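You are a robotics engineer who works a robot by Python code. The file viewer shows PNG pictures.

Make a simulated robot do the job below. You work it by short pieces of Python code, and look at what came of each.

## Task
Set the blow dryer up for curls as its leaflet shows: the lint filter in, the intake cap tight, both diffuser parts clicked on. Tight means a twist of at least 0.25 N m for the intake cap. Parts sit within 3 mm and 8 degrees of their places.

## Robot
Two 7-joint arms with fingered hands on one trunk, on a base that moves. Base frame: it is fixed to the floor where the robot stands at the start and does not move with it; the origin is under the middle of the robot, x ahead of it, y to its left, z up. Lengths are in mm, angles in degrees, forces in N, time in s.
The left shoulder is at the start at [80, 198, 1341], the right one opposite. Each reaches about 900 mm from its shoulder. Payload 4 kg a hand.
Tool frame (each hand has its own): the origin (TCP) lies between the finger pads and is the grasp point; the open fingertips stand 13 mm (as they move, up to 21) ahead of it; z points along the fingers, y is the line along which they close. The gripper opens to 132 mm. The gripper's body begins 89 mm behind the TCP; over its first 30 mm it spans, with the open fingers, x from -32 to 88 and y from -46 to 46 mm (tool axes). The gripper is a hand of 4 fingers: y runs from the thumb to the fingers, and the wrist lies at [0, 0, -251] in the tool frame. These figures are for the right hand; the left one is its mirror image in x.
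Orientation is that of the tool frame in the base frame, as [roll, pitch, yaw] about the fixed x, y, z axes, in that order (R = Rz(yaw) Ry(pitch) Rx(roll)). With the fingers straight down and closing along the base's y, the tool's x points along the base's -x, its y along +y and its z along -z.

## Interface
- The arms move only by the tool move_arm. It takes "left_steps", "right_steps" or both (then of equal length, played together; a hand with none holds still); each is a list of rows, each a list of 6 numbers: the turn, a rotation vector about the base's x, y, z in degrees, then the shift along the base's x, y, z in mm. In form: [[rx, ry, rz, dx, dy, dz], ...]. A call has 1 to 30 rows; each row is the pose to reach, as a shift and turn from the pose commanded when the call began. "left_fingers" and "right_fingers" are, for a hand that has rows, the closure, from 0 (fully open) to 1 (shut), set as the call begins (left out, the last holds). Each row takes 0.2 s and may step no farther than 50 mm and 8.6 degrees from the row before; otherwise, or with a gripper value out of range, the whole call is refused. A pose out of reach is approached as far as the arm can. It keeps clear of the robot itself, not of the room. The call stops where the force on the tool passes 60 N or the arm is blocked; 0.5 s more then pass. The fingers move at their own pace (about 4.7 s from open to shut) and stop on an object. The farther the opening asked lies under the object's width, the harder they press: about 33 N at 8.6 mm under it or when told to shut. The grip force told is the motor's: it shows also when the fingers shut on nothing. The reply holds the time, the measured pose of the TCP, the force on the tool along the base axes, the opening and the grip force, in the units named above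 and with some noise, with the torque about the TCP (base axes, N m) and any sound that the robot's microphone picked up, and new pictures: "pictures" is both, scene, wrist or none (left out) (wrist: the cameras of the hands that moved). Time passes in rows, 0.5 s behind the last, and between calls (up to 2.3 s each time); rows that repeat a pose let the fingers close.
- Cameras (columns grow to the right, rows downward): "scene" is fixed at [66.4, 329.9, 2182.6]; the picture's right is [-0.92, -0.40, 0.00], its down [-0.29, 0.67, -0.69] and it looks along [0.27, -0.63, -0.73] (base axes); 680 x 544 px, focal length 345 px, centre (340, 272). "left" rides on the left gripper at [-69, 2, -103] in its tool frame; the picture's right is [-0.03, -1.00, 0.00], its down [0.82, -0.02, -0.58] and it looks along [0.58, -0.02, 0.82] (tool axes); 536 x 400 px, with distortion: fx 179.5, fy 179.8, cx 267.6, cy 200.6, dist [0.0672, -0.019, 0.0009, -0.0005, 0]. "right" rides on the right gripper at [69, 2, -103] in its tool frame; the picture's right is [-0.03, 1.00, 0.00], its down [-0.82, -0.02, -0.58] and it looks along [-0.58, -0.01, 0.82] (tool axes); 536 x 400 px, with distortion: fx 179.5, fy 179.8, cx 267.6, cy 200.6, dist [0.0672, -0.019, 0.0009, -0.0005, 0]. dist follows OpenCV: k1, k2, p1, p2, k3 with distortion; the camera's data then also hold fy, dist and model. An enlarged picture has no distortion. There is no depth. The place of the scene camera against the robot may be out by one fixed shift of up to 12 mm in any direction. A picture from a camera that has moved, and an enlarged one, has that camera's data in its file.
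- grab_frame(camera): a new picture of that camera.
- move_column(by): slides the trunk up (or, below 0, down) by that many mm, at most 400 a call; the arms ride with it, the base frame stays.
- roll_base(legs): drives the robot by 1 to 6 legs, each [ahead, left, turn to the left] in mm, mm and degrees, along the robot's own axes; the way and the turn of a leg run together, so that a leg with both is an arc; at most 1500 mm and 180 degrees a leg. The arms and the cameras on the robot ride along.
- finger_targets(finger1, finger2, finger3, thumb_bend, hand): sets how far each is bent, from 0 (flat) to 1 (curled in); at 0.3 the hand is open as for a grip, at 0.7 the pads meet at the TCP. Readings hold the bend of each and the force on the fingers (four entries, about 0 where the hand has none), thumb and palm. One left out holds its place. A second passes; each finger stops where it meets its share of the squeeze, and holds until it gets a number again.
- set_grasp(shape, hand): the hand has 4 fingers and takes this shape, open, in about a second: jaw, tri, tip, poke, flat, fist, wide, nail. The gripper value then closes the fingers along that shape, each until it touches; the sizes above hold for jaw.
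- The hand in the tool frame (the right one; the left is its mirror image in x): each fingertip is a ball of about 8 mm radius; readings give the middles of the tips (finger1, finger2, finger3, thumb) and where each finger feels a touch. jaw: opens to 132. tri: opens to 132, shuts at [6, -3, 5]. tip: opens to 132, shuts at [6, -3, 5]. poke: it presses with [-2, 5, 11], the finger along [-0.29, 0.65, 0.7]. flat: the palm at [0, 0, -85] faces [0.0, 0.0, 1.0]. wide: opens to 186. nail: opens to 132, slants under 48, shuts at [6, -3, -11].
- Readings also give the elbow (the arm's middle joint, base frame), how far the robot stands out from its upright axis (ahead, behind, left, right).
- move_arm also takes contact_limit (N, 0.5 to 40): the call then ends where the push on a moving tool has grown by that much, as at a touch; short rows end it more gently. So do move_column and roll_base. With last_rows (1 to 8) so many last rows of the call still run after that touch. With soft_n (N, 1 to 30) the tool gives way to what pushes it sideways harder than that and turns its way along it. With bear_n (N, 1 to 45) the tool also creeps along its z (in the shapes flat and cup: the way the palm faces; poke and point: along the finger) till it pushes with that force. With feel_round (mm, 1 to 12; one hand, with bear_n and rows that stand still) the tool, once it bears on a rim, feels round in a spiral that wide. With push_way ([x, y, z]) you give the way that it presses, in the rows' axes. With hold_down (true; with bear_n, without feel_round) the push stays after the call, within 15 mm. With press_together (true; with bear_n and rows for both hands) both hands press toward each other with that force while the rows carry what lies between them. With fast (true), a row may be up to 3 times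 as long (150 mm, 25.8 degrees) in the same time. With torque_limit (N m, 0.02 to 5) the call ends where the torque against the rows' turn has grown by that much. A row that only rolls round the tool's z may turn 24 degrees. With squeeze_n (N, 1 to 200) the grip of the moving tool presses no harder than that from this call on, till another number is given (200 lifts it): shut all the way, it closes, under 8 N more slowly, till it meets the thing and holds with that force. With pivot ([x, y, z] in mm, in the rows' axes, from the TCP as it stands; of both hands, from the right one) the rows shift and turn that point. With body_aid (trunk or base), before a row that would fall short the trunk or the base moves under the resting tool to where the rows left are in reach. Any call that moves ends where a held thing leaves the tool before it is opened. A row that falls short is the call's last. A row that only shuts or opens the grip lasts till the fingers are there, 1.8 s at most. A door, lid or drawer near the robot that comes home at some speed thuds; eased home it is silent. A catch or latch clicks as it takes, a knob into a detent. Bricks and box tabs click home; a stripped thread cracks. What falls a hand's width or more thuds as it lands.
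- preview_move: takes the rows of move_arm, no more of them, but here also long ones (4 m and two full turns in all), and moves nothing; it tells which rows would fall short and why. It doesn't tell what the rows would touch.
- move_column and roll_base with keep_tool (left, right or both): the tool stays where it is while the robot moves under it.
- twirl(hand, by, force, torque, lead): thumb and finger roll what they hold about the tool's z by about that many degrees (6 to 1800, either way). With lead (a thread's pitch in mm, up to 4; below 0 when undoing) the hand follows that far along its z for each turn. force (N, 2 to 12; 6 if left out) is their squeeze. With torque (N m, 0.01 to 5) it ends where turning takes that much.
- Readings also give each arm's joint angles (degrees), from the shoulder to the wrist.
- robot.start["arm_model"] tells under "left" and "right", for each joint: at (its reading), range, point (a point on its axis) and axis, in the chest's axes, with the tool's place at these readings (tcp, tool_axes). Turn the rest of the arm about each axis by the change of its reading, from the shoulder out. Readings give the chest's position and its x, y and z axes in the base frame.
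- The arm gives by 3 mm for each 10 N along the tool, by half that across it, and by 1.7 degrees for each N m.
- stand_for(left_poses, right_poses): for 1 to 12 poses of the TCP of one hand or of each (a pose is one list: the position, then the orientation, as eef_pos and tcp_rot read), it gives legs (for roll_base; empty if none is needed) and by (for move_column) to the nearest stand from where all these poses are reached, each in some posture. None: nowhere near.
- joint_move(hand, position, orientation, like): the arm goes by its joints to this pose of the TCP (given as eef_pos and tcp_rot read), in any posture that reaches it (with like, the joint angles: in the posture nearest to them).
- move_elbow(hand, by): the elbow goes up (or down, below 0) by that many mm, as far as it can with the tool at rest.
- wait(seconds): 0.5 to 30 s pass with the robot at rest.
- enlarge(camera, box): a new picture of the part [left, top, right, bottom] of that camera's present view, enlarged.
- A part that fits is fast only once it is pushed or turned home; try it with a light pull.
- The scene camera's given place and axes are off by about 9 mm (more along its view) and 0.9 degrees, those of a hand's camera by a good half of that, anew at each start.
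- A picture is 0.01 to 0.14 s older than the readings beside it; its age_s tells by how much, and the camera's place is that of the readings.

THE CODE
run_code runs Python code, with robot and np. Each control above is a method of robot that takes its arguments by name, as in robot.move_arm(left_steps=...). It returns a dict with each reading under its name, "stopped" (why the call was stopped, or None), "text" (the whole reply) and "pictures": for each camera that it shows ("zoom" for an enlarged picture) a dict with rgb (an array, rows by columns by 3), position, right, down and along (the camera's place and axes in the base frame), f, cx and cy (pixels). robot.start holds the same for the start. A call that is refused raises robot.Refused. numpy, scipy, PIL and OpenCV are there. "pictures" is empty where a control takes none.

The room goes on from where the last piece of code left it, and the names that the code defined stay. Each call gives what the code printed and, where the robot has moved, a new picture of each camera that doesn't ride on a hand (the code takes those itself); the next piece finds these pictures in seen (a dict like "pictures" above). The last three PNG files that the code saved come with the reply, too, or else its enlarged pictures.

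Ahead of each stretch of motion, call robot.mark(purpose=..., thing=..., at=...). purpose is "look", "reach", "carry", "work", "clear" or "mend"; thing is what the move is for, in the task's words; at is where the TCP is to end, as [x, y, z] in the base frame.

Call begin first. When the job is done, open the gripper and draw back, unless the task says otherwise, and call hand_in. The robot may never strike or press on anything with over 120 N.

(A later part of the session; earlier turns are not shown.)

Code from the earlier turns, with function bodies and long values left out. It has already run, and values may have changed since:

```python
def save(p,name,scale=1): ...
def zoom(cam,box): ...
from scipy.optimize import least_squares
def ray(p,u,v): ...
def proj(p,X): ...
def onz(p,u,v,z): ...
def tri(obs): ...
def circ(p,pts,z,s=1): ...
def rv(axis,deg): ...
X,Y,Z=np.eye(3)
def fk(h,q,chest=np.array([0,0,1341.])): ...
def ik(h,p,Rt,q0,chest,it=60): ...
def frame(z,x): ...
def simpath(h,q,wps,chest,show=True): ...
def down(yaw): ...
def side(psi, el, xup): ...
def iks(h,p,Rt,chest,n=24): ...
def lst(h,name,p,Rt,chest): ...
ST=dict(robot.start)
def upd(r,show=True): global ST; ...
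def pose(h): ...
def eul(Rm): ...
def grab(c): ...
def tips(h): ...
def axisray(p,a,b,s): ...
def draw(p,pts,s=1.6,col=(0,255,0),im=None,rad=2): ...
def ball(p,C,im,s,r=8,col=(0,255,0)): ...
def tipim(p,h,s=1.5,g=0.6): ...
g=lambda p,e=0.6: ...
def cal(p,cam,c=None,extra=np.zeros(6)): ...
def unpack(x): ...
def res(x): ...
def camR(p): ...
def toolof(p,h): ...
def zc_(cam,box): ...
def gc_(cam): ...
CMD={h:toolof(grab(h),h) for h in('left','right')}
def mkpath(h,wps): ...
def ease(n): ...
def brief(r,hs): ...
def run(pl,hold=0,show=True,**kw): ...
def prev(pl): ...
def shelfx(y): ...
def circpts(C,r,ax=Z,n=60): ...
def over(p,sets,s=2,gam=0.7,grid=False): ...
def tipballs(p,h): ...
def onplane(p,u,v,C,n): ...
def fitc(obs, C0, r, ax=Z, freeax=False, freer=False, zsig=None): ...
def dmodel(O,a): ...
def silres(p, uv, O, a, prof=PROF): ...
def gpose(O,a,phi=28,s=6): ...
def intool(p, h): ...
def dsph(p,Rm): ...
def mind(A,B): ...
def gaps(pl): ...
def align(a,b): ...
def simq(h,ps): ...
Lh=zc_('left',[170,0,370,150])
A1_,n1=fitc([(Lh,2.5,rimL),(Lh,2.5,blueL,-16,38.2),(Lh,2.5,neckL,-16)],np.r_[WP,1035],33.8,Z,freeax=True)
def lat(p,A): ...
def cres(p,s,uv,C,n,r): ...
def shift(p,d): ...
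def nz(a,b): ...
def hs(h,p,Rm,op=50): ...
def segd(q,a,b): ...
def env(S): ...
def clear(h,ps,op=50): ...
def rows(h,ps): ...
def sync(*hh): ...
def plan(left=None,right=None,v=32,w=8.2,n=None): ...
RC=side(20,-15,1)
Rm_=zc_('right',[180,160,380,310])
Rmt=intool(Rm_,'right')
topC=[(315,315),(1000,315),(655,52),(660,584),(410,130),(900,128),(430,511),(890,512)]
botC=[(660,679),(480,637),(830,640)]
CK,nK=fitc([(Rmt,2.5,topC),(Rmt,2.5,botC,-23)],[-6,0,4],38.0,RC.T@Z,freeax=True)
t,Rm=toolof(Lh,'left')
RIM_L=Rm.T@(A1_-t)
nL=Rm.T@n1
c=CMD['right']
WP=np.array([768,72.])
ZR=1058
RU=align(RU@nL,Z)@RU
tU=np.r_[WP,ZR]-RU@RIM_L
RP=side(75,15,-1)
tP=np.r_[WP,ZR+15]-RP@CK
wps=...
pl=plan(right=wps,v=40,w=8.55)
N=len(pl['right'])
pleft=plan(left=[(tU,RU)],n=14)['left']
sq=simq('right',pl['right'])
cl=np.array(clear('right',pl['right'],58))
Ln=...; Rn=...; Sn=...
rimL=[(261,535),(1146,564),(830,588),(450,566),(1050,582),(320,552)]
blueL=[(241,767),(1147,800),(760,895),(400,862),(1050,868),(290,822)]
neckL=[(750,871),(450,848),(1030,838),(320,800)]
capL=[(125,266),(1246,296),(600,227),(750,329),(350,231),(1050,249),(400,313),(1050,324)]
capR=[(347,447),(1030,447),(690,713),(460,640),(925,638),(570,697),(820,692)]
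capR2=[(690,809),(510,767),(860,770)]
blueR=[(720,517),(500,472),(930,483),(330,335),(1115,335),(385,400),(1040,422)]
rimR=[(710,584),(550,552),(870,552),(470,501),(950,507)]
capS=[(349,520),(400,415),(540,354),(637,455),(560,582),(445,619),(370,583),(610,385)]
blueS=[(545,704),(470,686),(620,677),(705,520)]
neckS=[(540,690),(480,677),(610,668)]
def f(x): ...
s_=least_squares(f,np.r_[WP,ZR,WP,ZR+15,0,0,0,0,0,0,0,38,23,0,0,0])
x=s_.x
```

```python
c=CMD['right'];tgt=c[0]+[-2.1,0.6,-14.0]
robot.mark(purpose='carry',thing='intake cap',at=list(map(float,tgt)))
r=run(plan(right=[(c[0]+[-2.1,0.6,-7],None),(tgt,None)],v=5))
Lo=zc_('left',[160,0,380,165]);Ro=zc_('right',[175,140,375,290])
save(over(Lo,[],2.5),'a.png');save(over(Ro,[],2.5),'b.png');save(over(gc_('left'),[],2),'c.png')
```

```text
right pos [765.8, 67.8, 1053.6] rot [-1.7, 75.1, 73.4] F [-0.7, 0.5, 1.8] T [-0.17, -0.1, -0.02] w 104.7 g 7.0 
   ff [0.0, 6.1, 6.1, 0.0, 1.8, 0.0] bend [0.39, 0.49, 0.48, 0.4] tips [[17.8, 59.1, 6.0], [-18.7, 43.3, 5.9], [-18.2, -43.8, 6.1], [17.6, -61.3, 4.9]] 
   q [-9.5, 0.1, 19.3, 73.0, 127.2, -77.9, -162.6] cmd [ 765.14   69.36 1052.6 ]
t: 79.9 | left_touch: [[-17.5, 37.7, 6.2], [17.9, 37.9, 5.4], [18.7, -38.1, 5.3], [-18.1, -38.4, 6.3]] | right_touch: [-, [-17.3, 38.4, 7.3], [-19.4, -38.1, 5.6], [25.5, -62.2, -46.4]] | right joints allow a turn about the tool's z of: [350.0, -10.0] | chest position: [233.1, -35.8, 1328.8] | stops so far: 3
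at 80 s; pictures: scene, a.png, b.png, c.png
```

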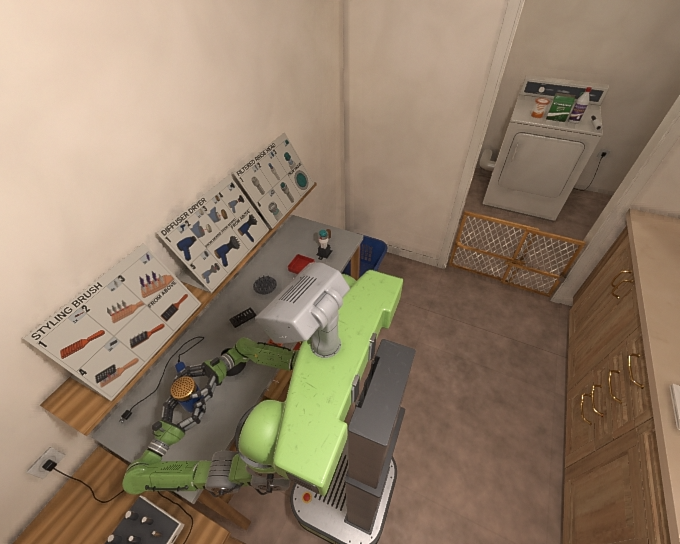

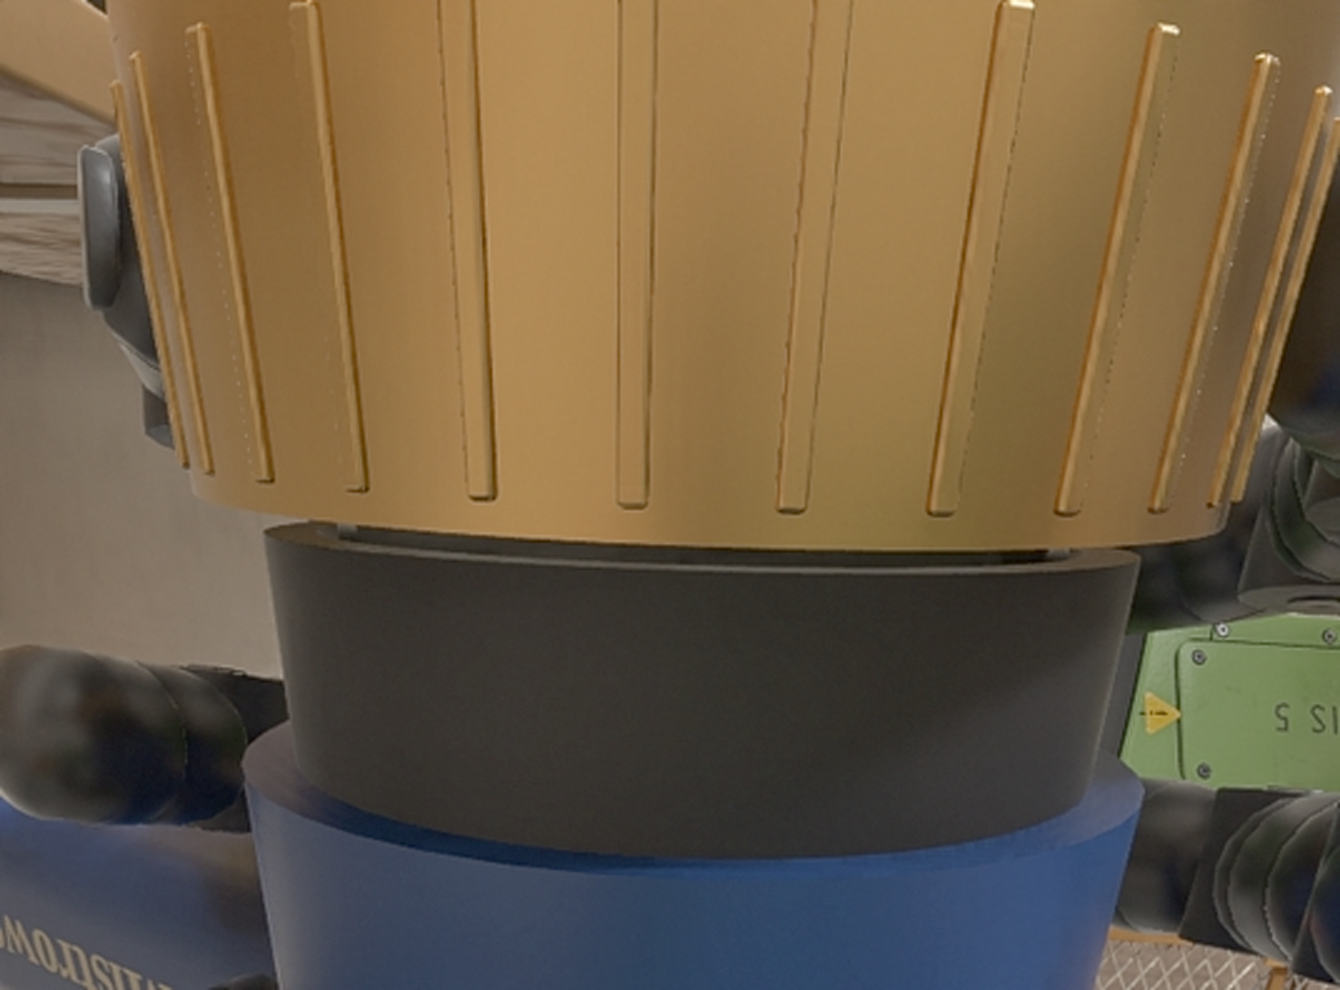

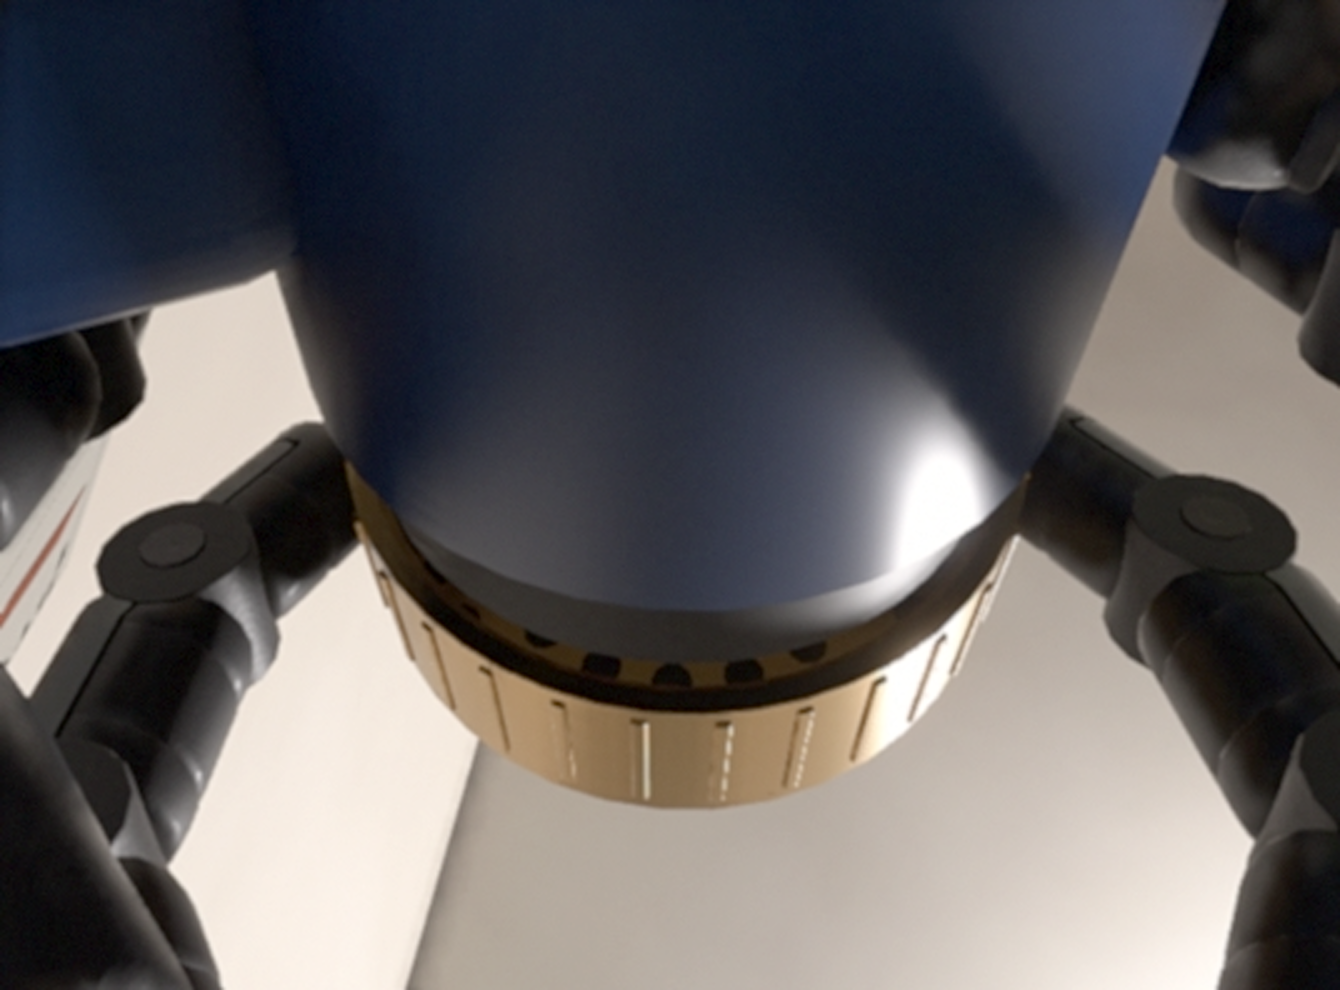

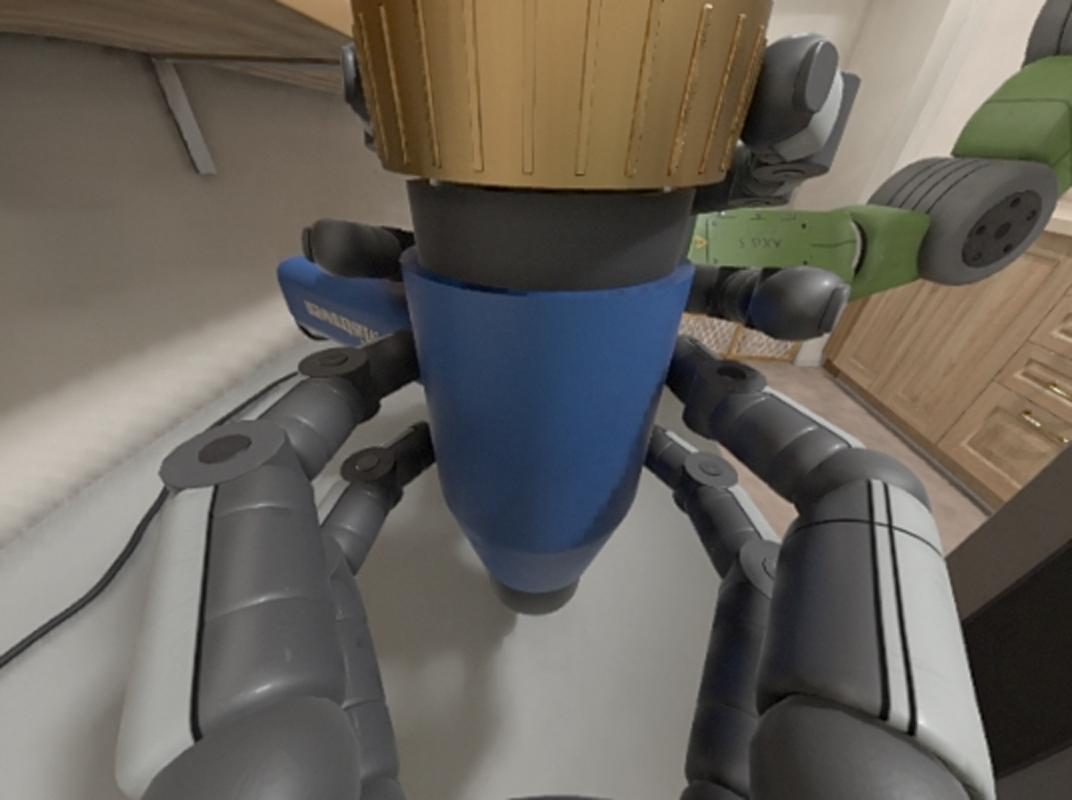

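```python
cl_=CMD['left'];ax=cl_[0]+cl_[1]@RIM_L
def about(c,pt,axis,deg,d=np.zeros(3)):
    Q=rv(axis,deg);return (pt+Q@(c[0]-pt)+d,Q@c[1])
c=CMD['right']
pl={'left':[about(cl_,ax,Z,a) for a in(3,7,11,13,13,13)],'right':[(c[0]-Z*d,c[1]) for d in(0,0,0.5,1.8,3.3,4.8)]}
robot.mark(purpose='carry',thing='intake cap',at=list(map(float,pl['right'][-1][0])))
r=run(pl)
Lo=zc_('left',[160,0,380,165]);Ro=zc_('right',[175,140,375,290])
save(over(Lo,[],2.5),'a.png');save(over(Ro,[],2.5),'b.png')
```

```text
left pos [762.4, 77.1, 992.8] rot [-32.2, 89.3, -106.8] F [-0.1, 0.6, -7.2] T [0.17, 0.25, 0.02] w 69.2 g 20.1 
   ff [16.2, 17.6, 17.2, 0.0, 16.1, 0.1] bend [0.49, 0.49, 0.49, 0.49] tips [[-17.5, 42.5, 4.9], [18.3, 42.9, 4.4], [17.6, -43.2, 4.8], [-19.3, -43.6, 4.9]] 
   q [22.1, -5.9, 44.5, 46.5, 130.7, -119.6, 36.1] cmd [766.09  78.29 993.28]
right pos [765.2, 68.2, 1048.7] rot [-1.3, 75.1, 73.8] F [-0.3, -0.8, 2.7] T [-0.09, -0.11, -0.06] w 111.4 g 8.1 
   ff [0.0, 5.7, 7.2, 0.1, 2.6, 0.0] bend [0.39, 0.49, 0.48, 0.39] tips [[17.8, 59.1, 6.0], [-18.7, 43.3, 5.9], [-18.2, -43.8, 6.1], [17.3, -67.7, 4.5]] 
   q [-9.6, 0.5, 18.7, 72.3, 127.8, -77.9, -163.7] cmd [ 765.14   69.36 1047.8 ]
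t: 81.7 | left_touch: [[-18.8, 38.1, 6.4], [18.2, 38.6, 6.4], [17.2, -38.2, 5.3], [-19.3, -37.9, 6.2]] | right_touch: [-, [-18.4, 37.5, 6.6], [-19.6, -38.7, 6.0], [25.2, -64.0, -29.0]] | left joints allow a turn about the tool's z of: [210.0, -150.0] | right joints allow a turn about the tool's z of: [350.0, -10.0] | chest position: [232.6, -35.8, 1328.8] | stops so far: 3
at 82 s; pictures: scene, a.png, b.png
```

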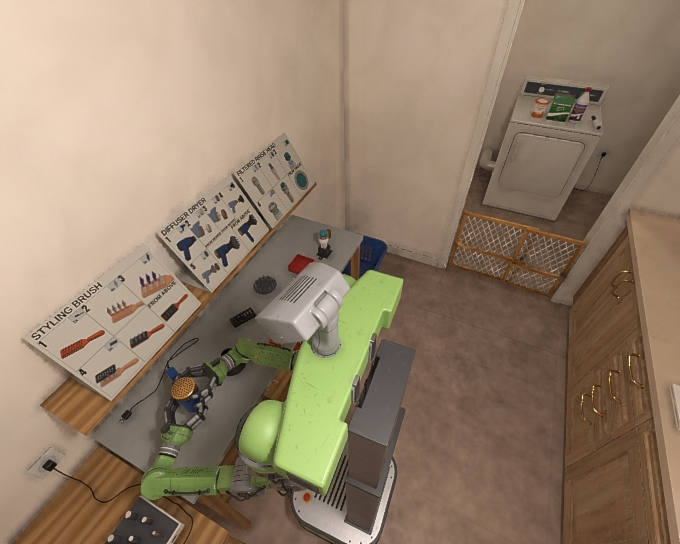

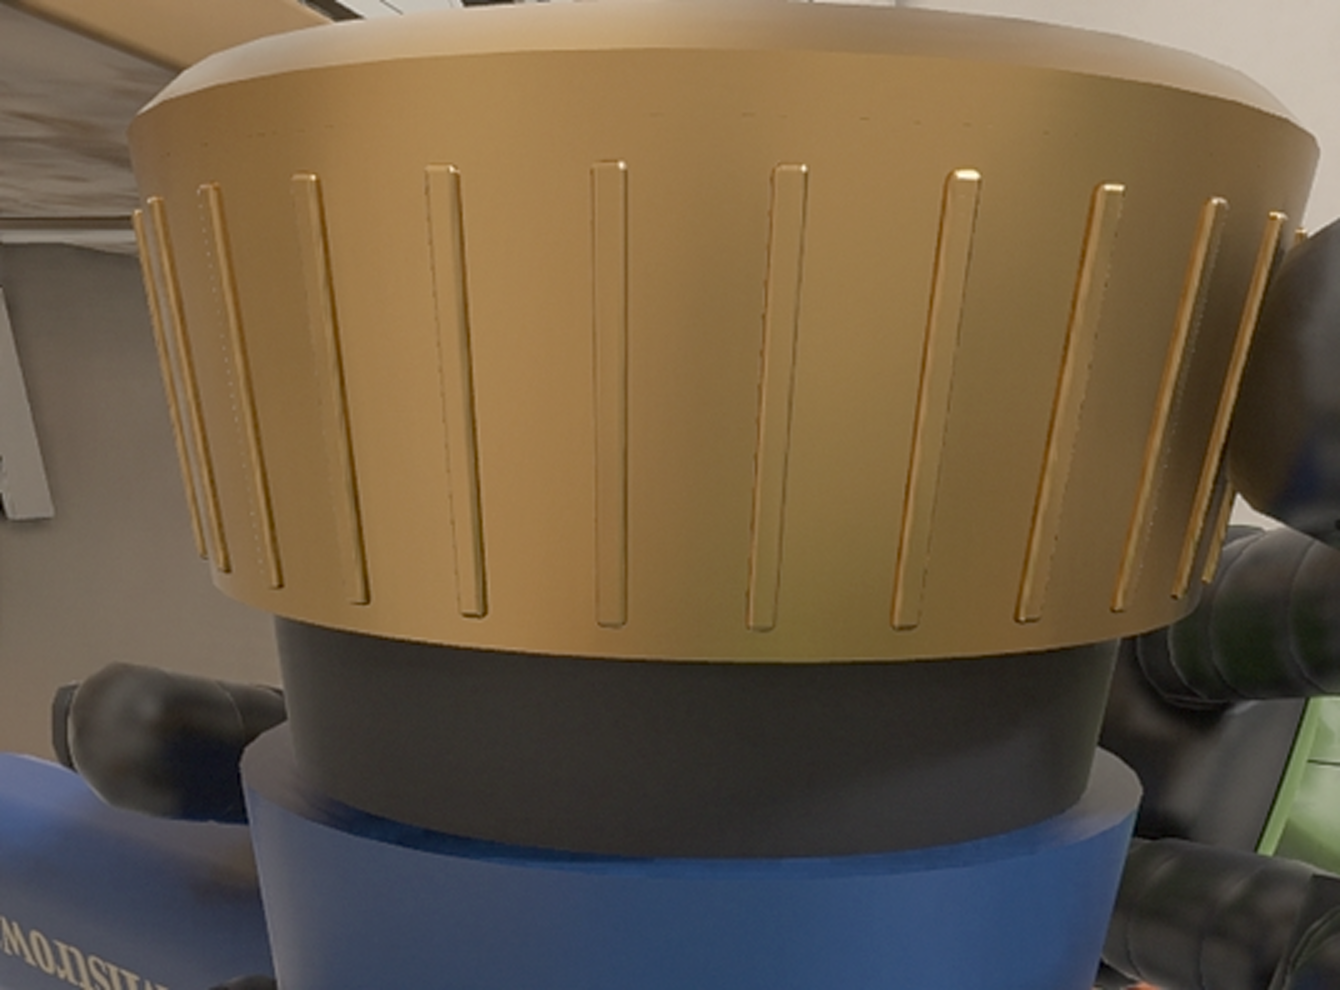

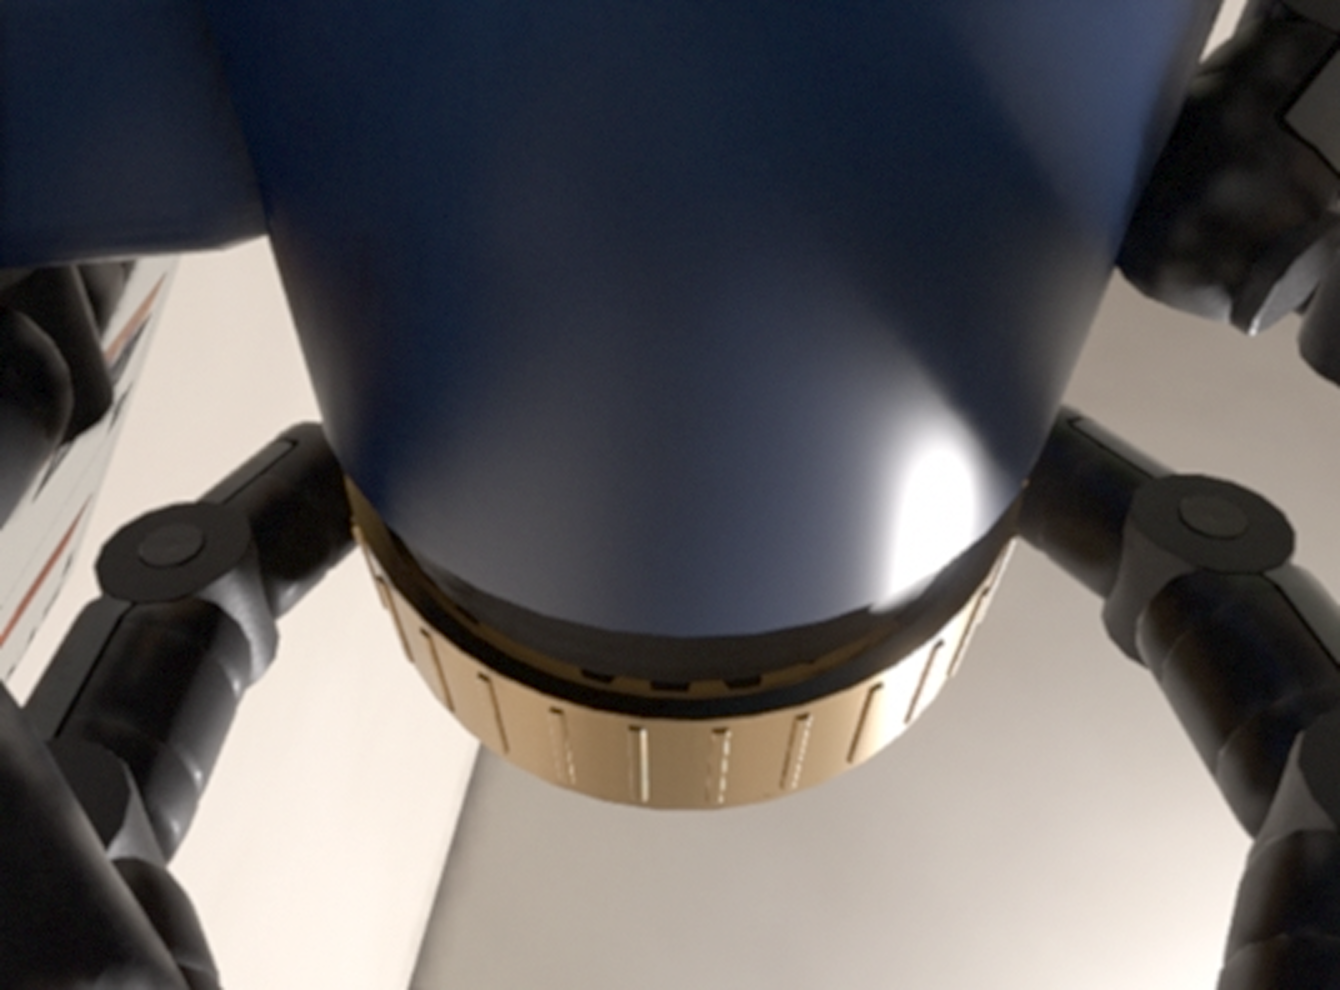

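```python
c=CMD['right']
robot.mark(purpose='clear',thing='intake cap',at=list(map(float,c[0])))
r=run({'right':[c,c,c,(c[0]+2*Z,c[1]),(c[0]+6*Z,c[1])]},right_fingers=0.2)
Lp=zc_('left',[160,0,380,165]);save(over(Lp,[],2.5),'a.png')
Rp=zc_('right',[175,140,375,290]);save(over(Rp,[],2.5),'b.png')
AXR=c[0]+c[1]@CK;print('axis in right cmd frame',AXR)
def aim(Rm,z): return (np.r_[AXR[:2],z]-Rm@[0,0,5],Rm)
RT=down(163)
pl=plan(right=[aim(side(75,0,-1),1070),aim(side(72,-45,-1)@rv(Z,-25),1080),aim(RT,1070)],v=30,w=8.3)
sq=simq('right',pl['right']);print(len(sq),sq[::2],np.array(clear('right',pl['right'],60)).min(0),gaps(pl));prev(pl)
```

```text
right pos [765.9, 68.5, 1054.4] rot [-0.4, 75.0, 74.7] F [0.0, 0.7, 0.3] T [-0.02, -0.03, -0.01] w 106.2 g 0.0 
   ff [0.0, 0.0, 0.0, 0.0, 0.0, 0.0] bend [0.38, 0.38, 0.38, 0.38] tips [[18.6, 60.9, 6.2], [-18.3, 59.8, 4.7], [-18.4, -59.9, 4.6], [19.3, -61.9, 5.4]] 
   q [-9.6, 0.3, 19.1, 72.8, 127.5, -77.7, -162.7] cmd [ 765.14   69.36 1053.8 ]
t: 84.0 | left_touch: [[-17.9, 36.8, 6.3], [17.5, 37.6, 6.2], [17.9, -37.8, 6.1], [-19.6, -38.3, 5.9]] | right joints allow a turn about the tool's z of: [350.0, -10.0] | chest position: [232.8, -35.9, 1328.8] | stops so far: 3
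axis in right cmd frame [ 765.9   72.6 1054.2]
21 [[ -10.   -1.   20.   74.  124.  -77. -160.    0.  202.]
 [  -9.   -4.   27.   80.  109.  -78. -144.    0.  194.]
 [  -9.   -4.   35.   84.   95.  -89. -129.    0.  195.]
 [ -12.   -2.   41.   85.   85. -102. -119.    0.  200.]
 [ -17.    3.   46.   82.   78. -117. -112.    0.  209.]
 [ -22.   10.   50.   73.   78. -134. -108.    0.  223.]
 [ -25.   16.   51.   63.   81. -148. -110.    0.  235.]
 [ -28.   22.   52.   54.   83. -159. -115.    0.  244.]
 [ -31.   27.   53.   44.   81. -164. -126.    0.  251.]
 [ -33.   31.   54.   35.   76. -164. -139.    0.  256.]
 [ -34.   33.   54.   31.   74. -164. -145.    0.  259.]] [53 89 32] [(5, 0, 39), (11, 0, 39), (20, 2, 39), (24, 5, 39), (24, 4, 39), (24, 3, 39), (25, 2, 39), (25, 1, 39), (25, 2, 39), (27, 3, 39), (29, 4, 39), (33, 6, 39), (37, 8, 39), (41, 10, 39), (42, 11, 39), (43, 13, 39), (44, 14, 39), (43, 15, 39), (38, 16, 39), (34, 14, 39), (32, 14, 39)]
every row is in reach
right fingertips at the last pose, as now bent (base frame): [[765.0, 8.0, 1070.0], [731.0, 20.0, 1071.0], [766.0, 135.0, 1071.0], [802.0, 127.0, 1070.0]]
at 84 s; pictures: scene, a.png, b.png
```

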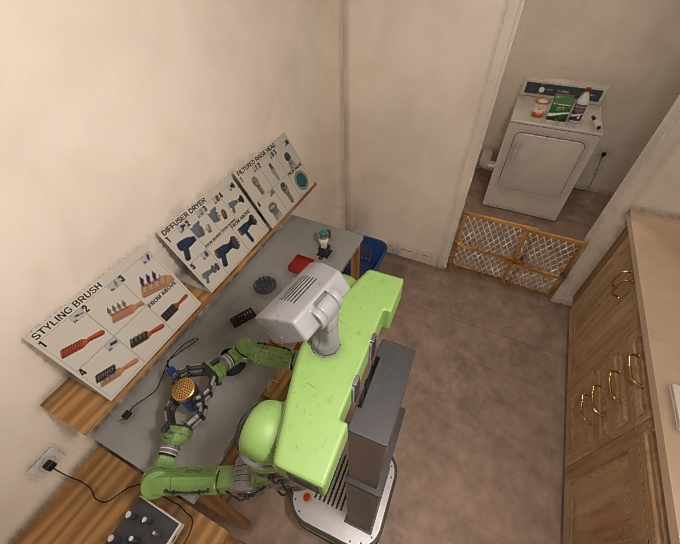

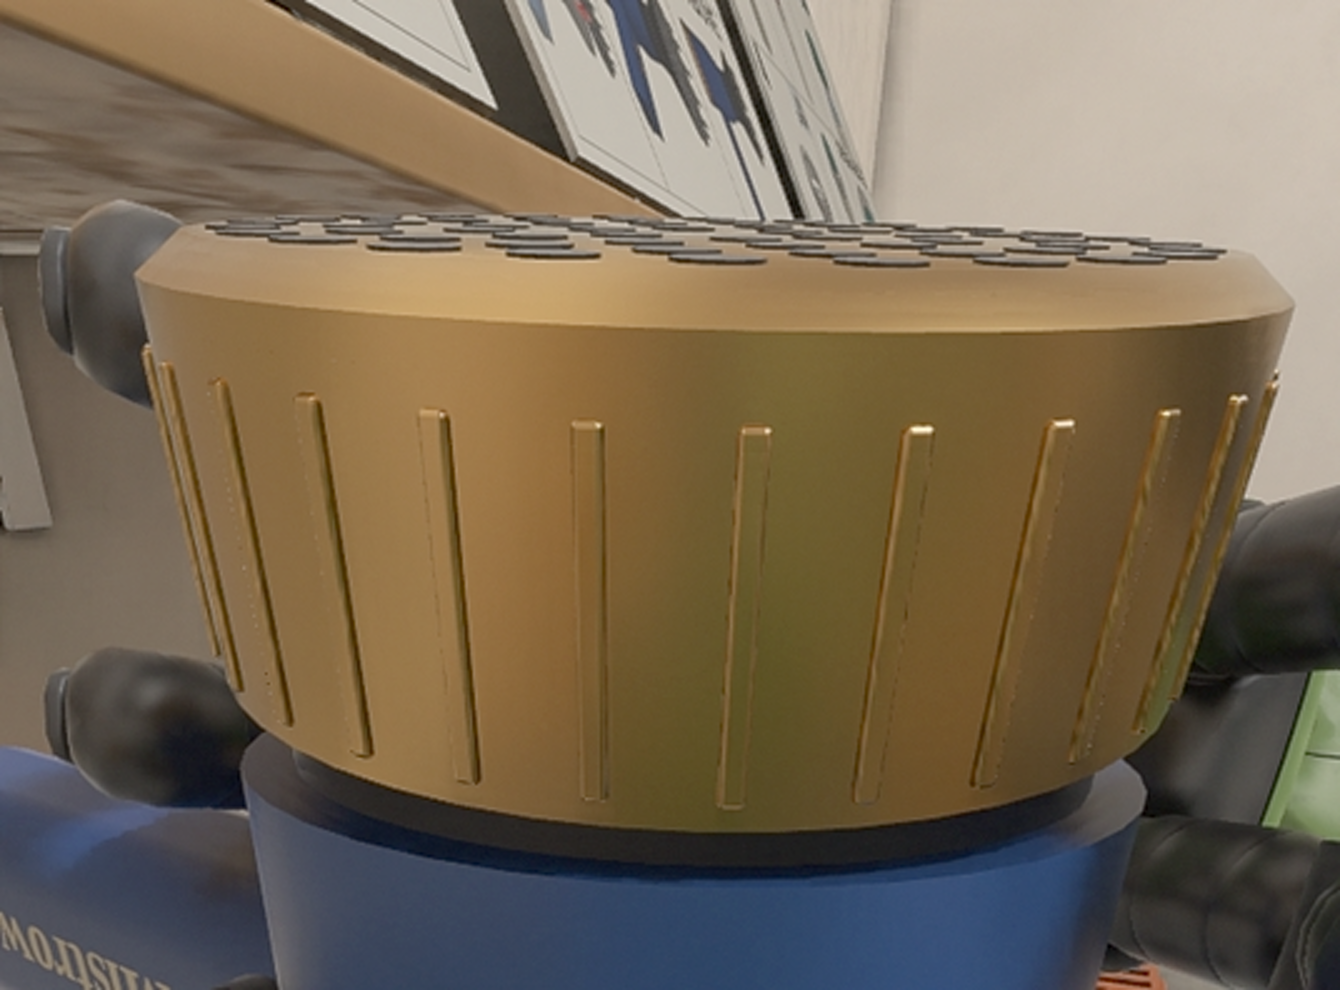

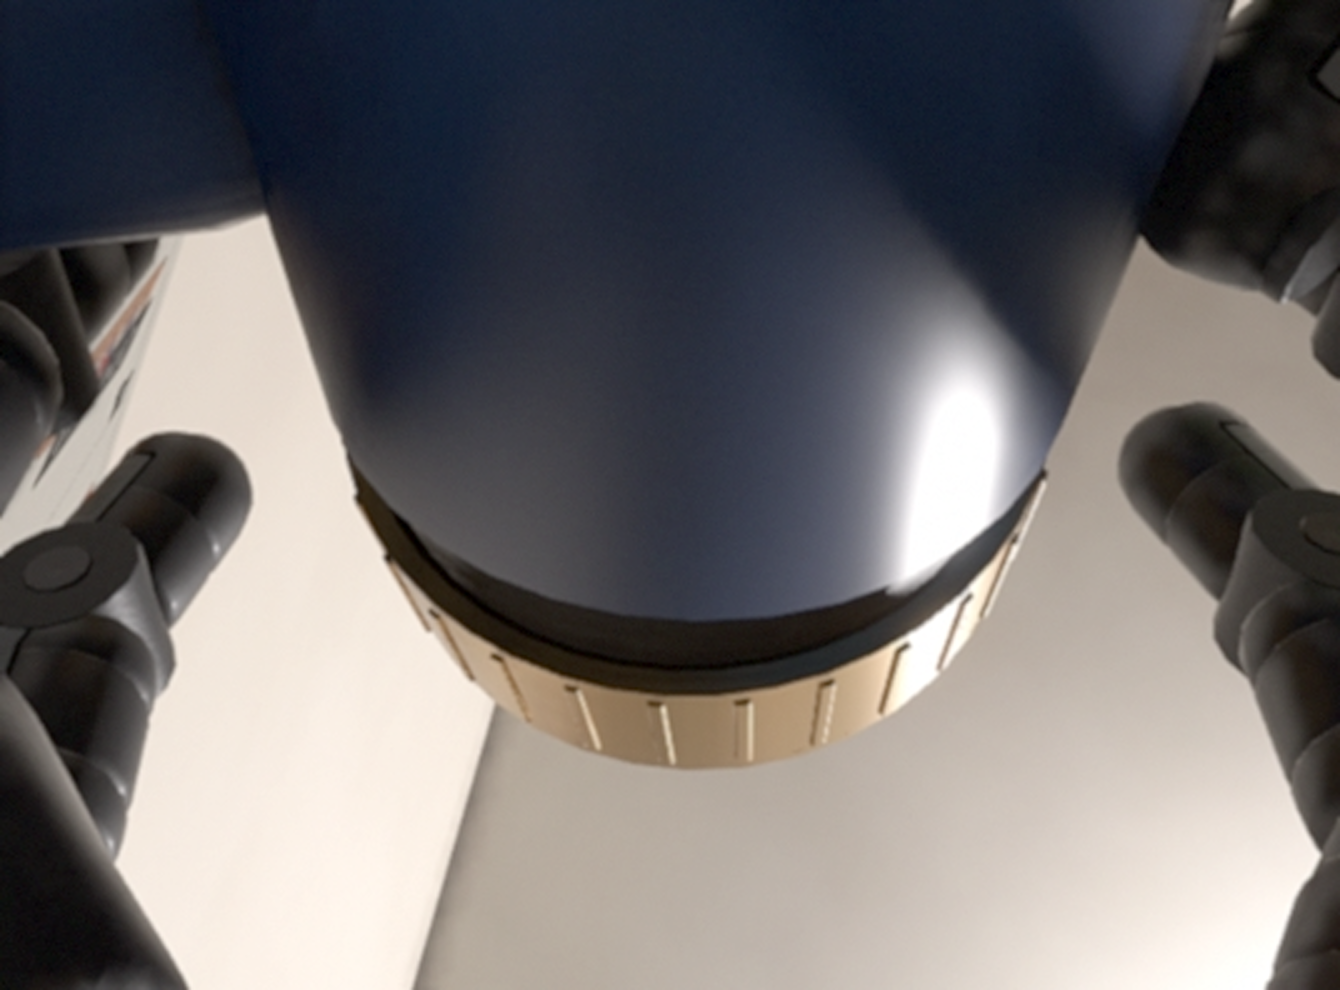

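```python
blueL=[(241,776),(1146,803),(760,881),(400,857),(1050,861),(290,822)];neckL=[(750,866),(450,845),(1030,833)]
capL=[(740,832),(450,805),(1000,808),(300,752),(1120,760)];capL2=[(134,277),(1295,303),(780,332),(400,319),(1100,326)];capL3=[(185,227),(1252,254),(600,215),(1000,232)]
capR=[(700,693),(500,643),(900,636),(400,555),(1000,548)];capR2=[(700,768),(550,733),(850,734)]
blueR=[(710,620),(500,579),(900,585),(400,513),(1000,515)]
def f(x):
    A,B,d,nA,nB,hh,r3,h3=x[:3],x[3:6],x[6:9],nz(*x[9:11]),nz(*x[11:13]),x[13],x[14],x[15];R_=shift(Rp,d);rb=37.84;rc=38
    return np.array(cres(Lp,2.5,neckL,A-16*nA,nA,33.8)+cres(Lp,2.5,blueL,A-16*nA,nA,rb)+cres(R_,2.5,blueR,A-16*nA,nA,rb)
     +cres(Lp,2.5,capL,B,nB,rc)+cres(Lp,2.5,capL2,B+hh*nB,nB,rc)+cres(Lp,2.5,capL3,B+h3*nB,nB,r3)+cres(R_,2.5,capR,B,nB,rc)+cres(R_,2.5,capR2,B+hh*nB,nB,rc)+list(d*.15)+list((x[9:11]-[0,0.3])*1))
s_=least_squares(f,np.r_[WP,ZR,WP,ZR-8,0,0,0,0,0,0,5,23,36,26]);x=s_.x;print(x,np.sqrt(np.mean(s_.fun**2)),x[3:6]-x[:3]);print(s_.fun)
Sp=zc_('scene',[160,370,210,410]);save(Sp,'a.png',1.6)
```

```text
[ 765.21   71.77 1059.12  765.11   71.74 1051.44   -1.48   -2.31   -1.5     0.35    0.2    -1.35    7.52   23.14   37.23   25.86] 0.24926653114939953 [-0.09 -0.03 -7.69]
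[-0.19  0.38  0.01 -0.11  0.05 -0.82  0.21  0.34  0.3   0.23 -0.03 -0.28 -0.09  0.05  0.01  0.14  0.2  -0.26 -0.27 -0.13  0.07  0.11  0.23 -0.35
 -0.12  0.12  0.29 -0.28 -0.15  0.11  0.17  0.37  0.26 -0.19 -0.17 -0.03 -0.22 -0.35 -0.22  0.35 -0.1 ]
at 84 s; pictures: a.png
```

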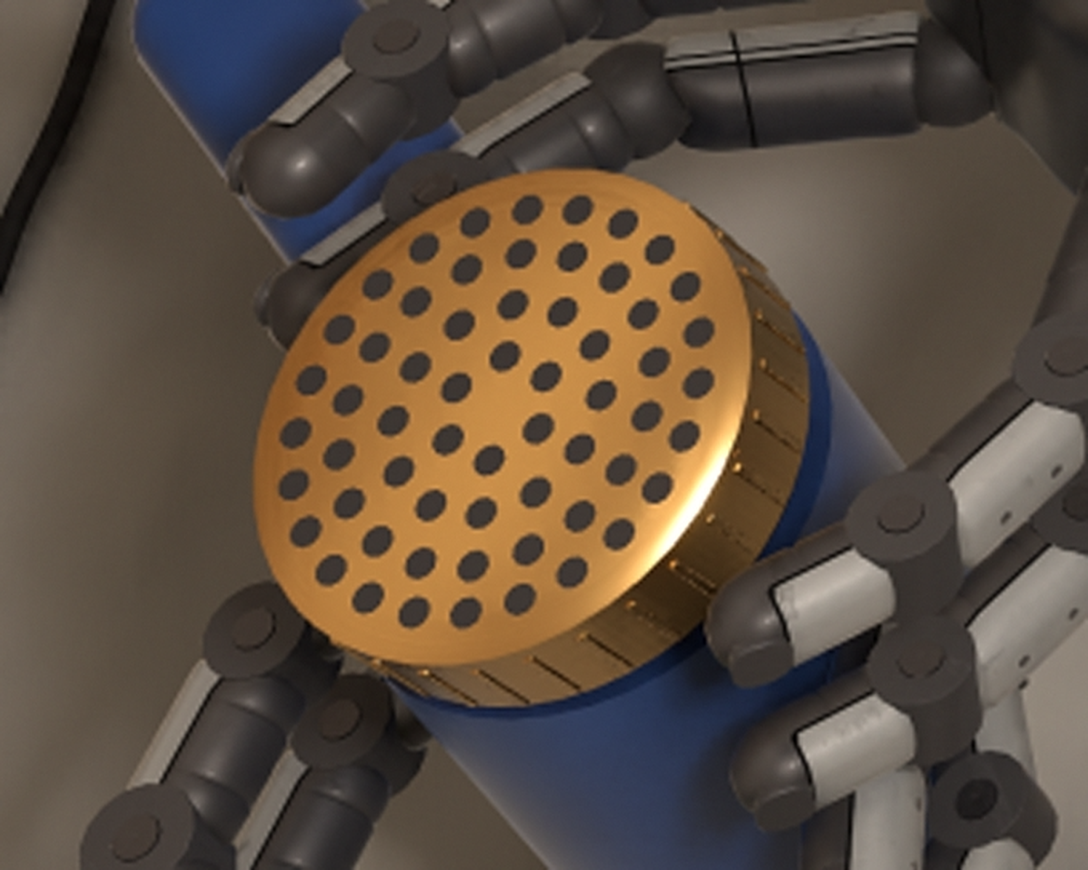

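```python
t,Rm=toolof(Rp,'right');offR=CMD['right'][0]-t
Bc=x[3:6]-x[6:9]+offR;nB=nz(x[11]-x[9],x[12]-x[10]);Ac=x[:3]-x[6:9]+offR;print(offR,Bc,Ac)
RT=down(168);RTt=align(Z,nB)@RT
tT=Bc+14.5*nB-RTt@[0,0,5]
pl=plan(right=[aim(side(75,0,-1),1068),aim(side(72,-45,-1)@rv(Z,-25),1078),(tT,RTt)],v=30,w=8.3)
sq=simq('right',pl['right']);print(len(sq),sq[-1],np.array(clear('right',pl['right'],60)).min(0),gaps(pl)[-3:]);prev(pl)
robot.mark(purpose='reach',thing='intake cap',at=list(map(float,tT)))
r=run(pl)
Rq=zc_('right',[175,120,375,270]);t,Rm=toolof(Rq,'right')
save(over(Rq,[circpts(t+Rm@[0,0,5+14.5],38,Rm[:,2]),circpts(t+Rm@[0,0,5+14.5-23.1],38,Rm[:,2])],2.5),'a.png')
save(over(gc_('left'),[],2),'b.png')
```

```text
[-1.26 -0.96 -0.22] [ 765.33   73.09 1052.71] [ 765.43   73.12 1060.4 ]
22 [ -37.   37.   51.   27.   67. -164. -150.    0.  261.] [53 89 32] [(26, 12, 39), (23, 11, 39), (21, 10, 39)]
every row is in reach
right fingertips at the last pose, as now bent (base frame): [[770.0, 11.0, 1075.0], [735.0, 20.0, 1074.0], [760.0, 136.0, 1060.0], [797.0, 132.0, 1061.0]]
right pos [764.8, 75.3, 1073.4] rot [172.9, -2.9, -11.5] F [0.6, -0.7, -0.6] T [0.02, 0.02, 0.02] w 106.1 g 0.0 
   ff [0.0, 0.0, 0.0, 0.0, 0.1, 0.1] bend [0.38, 0.38, 0.38, 0.38] tips [[18.6, 60.9, 6.2], [-18.1, 61.0, 5.2], [-18.5, -60.9, 4.6], [18.8, -60.2, 4.2]] 
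   q [-37.2, 36.4, 51.4, 27.6, 67.7, -165.3, -149.2] cmd [ 764.76   75.56 1072.05]
t: 88.8 | left_touch: [[-17.5, 38.5, 6.1], [18.2, 38.0, 6.0], [18.7, -37.4, 5.8], [-19.2, -38.0, 6.0]] | right joints allow a turn about the tool's z of: [340.0, -20.0] | chest position: [233.9, -32.6, 1330.7] | stops so far: 3
at 89 s; pictures: scene, a.png, b.png
```

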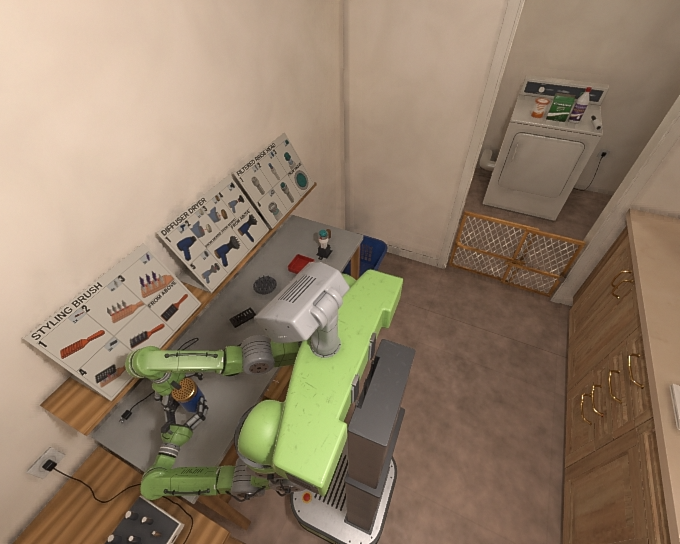

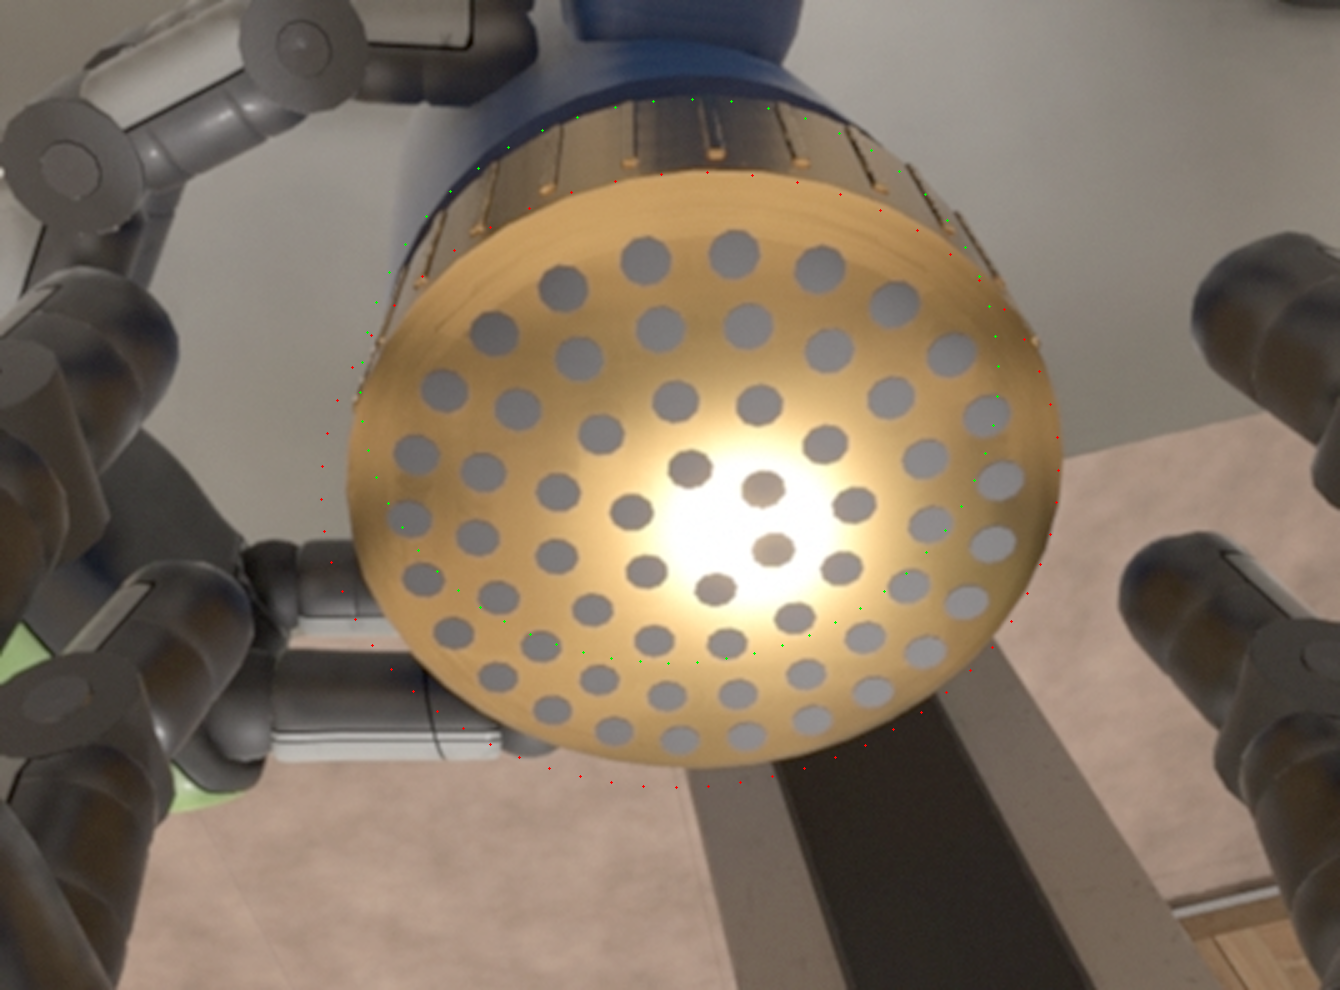

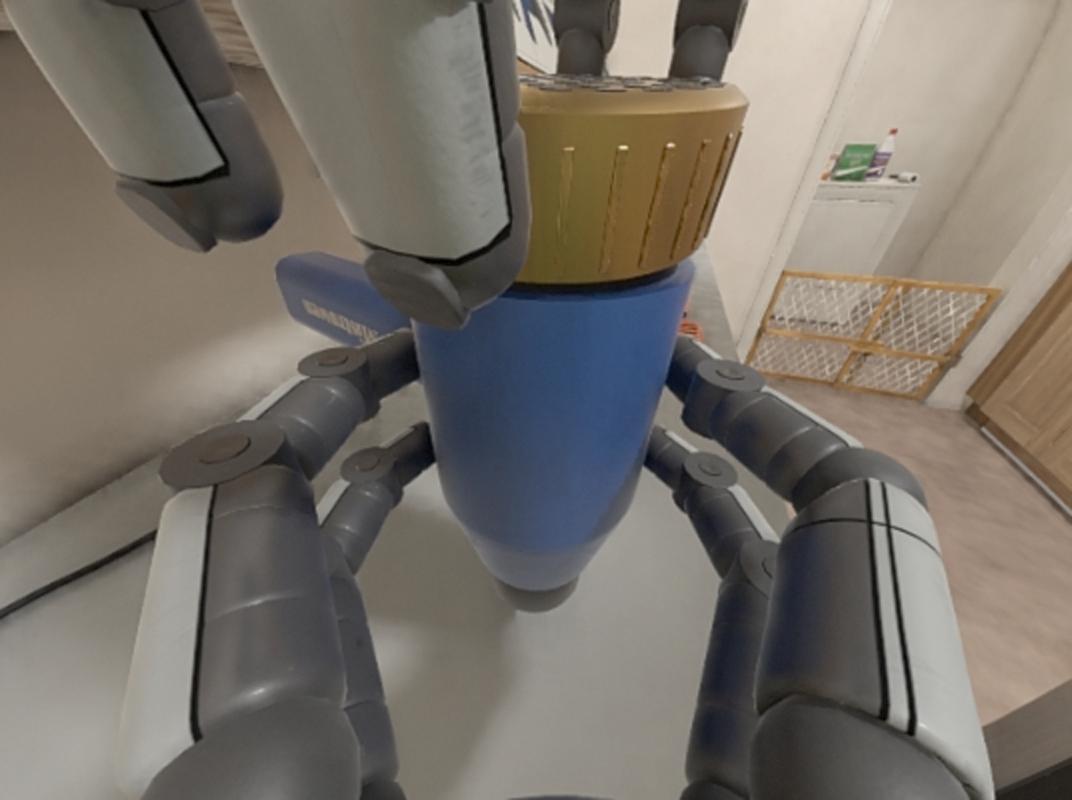

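```python
Rqt=intool(Rq,'right')
up=[(347,490),(1062,450),(720,169),(700,768),(460,253),(960,243),(440,682),(950,685)];lo=[(700,95),(560,124),(850,124)]
Cq,nq=fitc([(Rqt,2.5,lo),(Rqt,2.5,up,23.1)],[0,0,19.5],38,-Z,freeax=True)
Cq,_=fitc([(Rqt,2.5,lo),(Rqt,2.5,up,23.1)],[0,0,19.5],38,-Z)
c=CMD['right'];tgt=c[0]+c[1]@(Cq-[0,0,19.5]);print(tgt-c[0])
robot.mark(purpose='reach',thing='intake cap',at=list(map(float,tgt)))
r=run({'right':[((c[0]+tgt)/2,c[1])]+[(tgt,c[1])]*8},right_fingers=0.57,squeeze_n=28)
Lr=zc_('left',[160,0,380,165]);save(over(Lr,[],2),'a.png');print(ST['left_ft_force'])
```

```text
C [-0.31  1.94 22.59] axis [-0.007, -0.011, -1.0] r 38.00 rms 0.27
C [-0.48  1.8  22.73] axis [-0.0, -0.0, -1.0] r 38.00 rms 0.30
[-0.75 -2.06 -3.01]
right pos [764.4, 72.5, 1069.4] rot [173.0, -2.9, -11.5] F [-0.7, -0.4, 0.5] T [0.01, -0.03, -0.01] w 61.8 g 19.5 
   ff [18.6, 18.1, 19.6, 0.1, 15.5, 0.0] bend [0.52, 0.53, 0.51, 0.5] tips [[17.4, 37.3, 5.6], [-17.1, 36.7, 5.1], [-18.1, -39.2, 4.6], [19.1, -40.0, 4.6]] 
   q [-37.0, 35.0, 53.7, 25.8, 64.0, -161.2, -152.8] cmd [ 764.01   73.49 1069.04]
t: 91.0 | left_mean force: [0.41, 0.52, -4.29] | left_touch: [[-18.3, 38.3, 6.6], [18.2, 37.8, 6.4], [17.4, -38.5, 6.0], [-18.0, -38.2, 6.5]] | right_mean force: [-0.42, -0.65, -0.22] | right_touch: [[16.5, 32.6, 4.7], [-16.2, 33.2, 4.2], [-17.6, -35.4, 4.5], [16.9, -35.8, 5.5]] | right joints allow a turn about the tool's z of: [340.0, -20.0] | chest position: [233.5, -33.5, 1332.0] | stops so far: 3
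[1.3, 0.4, -4.1]
at 91 s; pictures: scene, a.png
```

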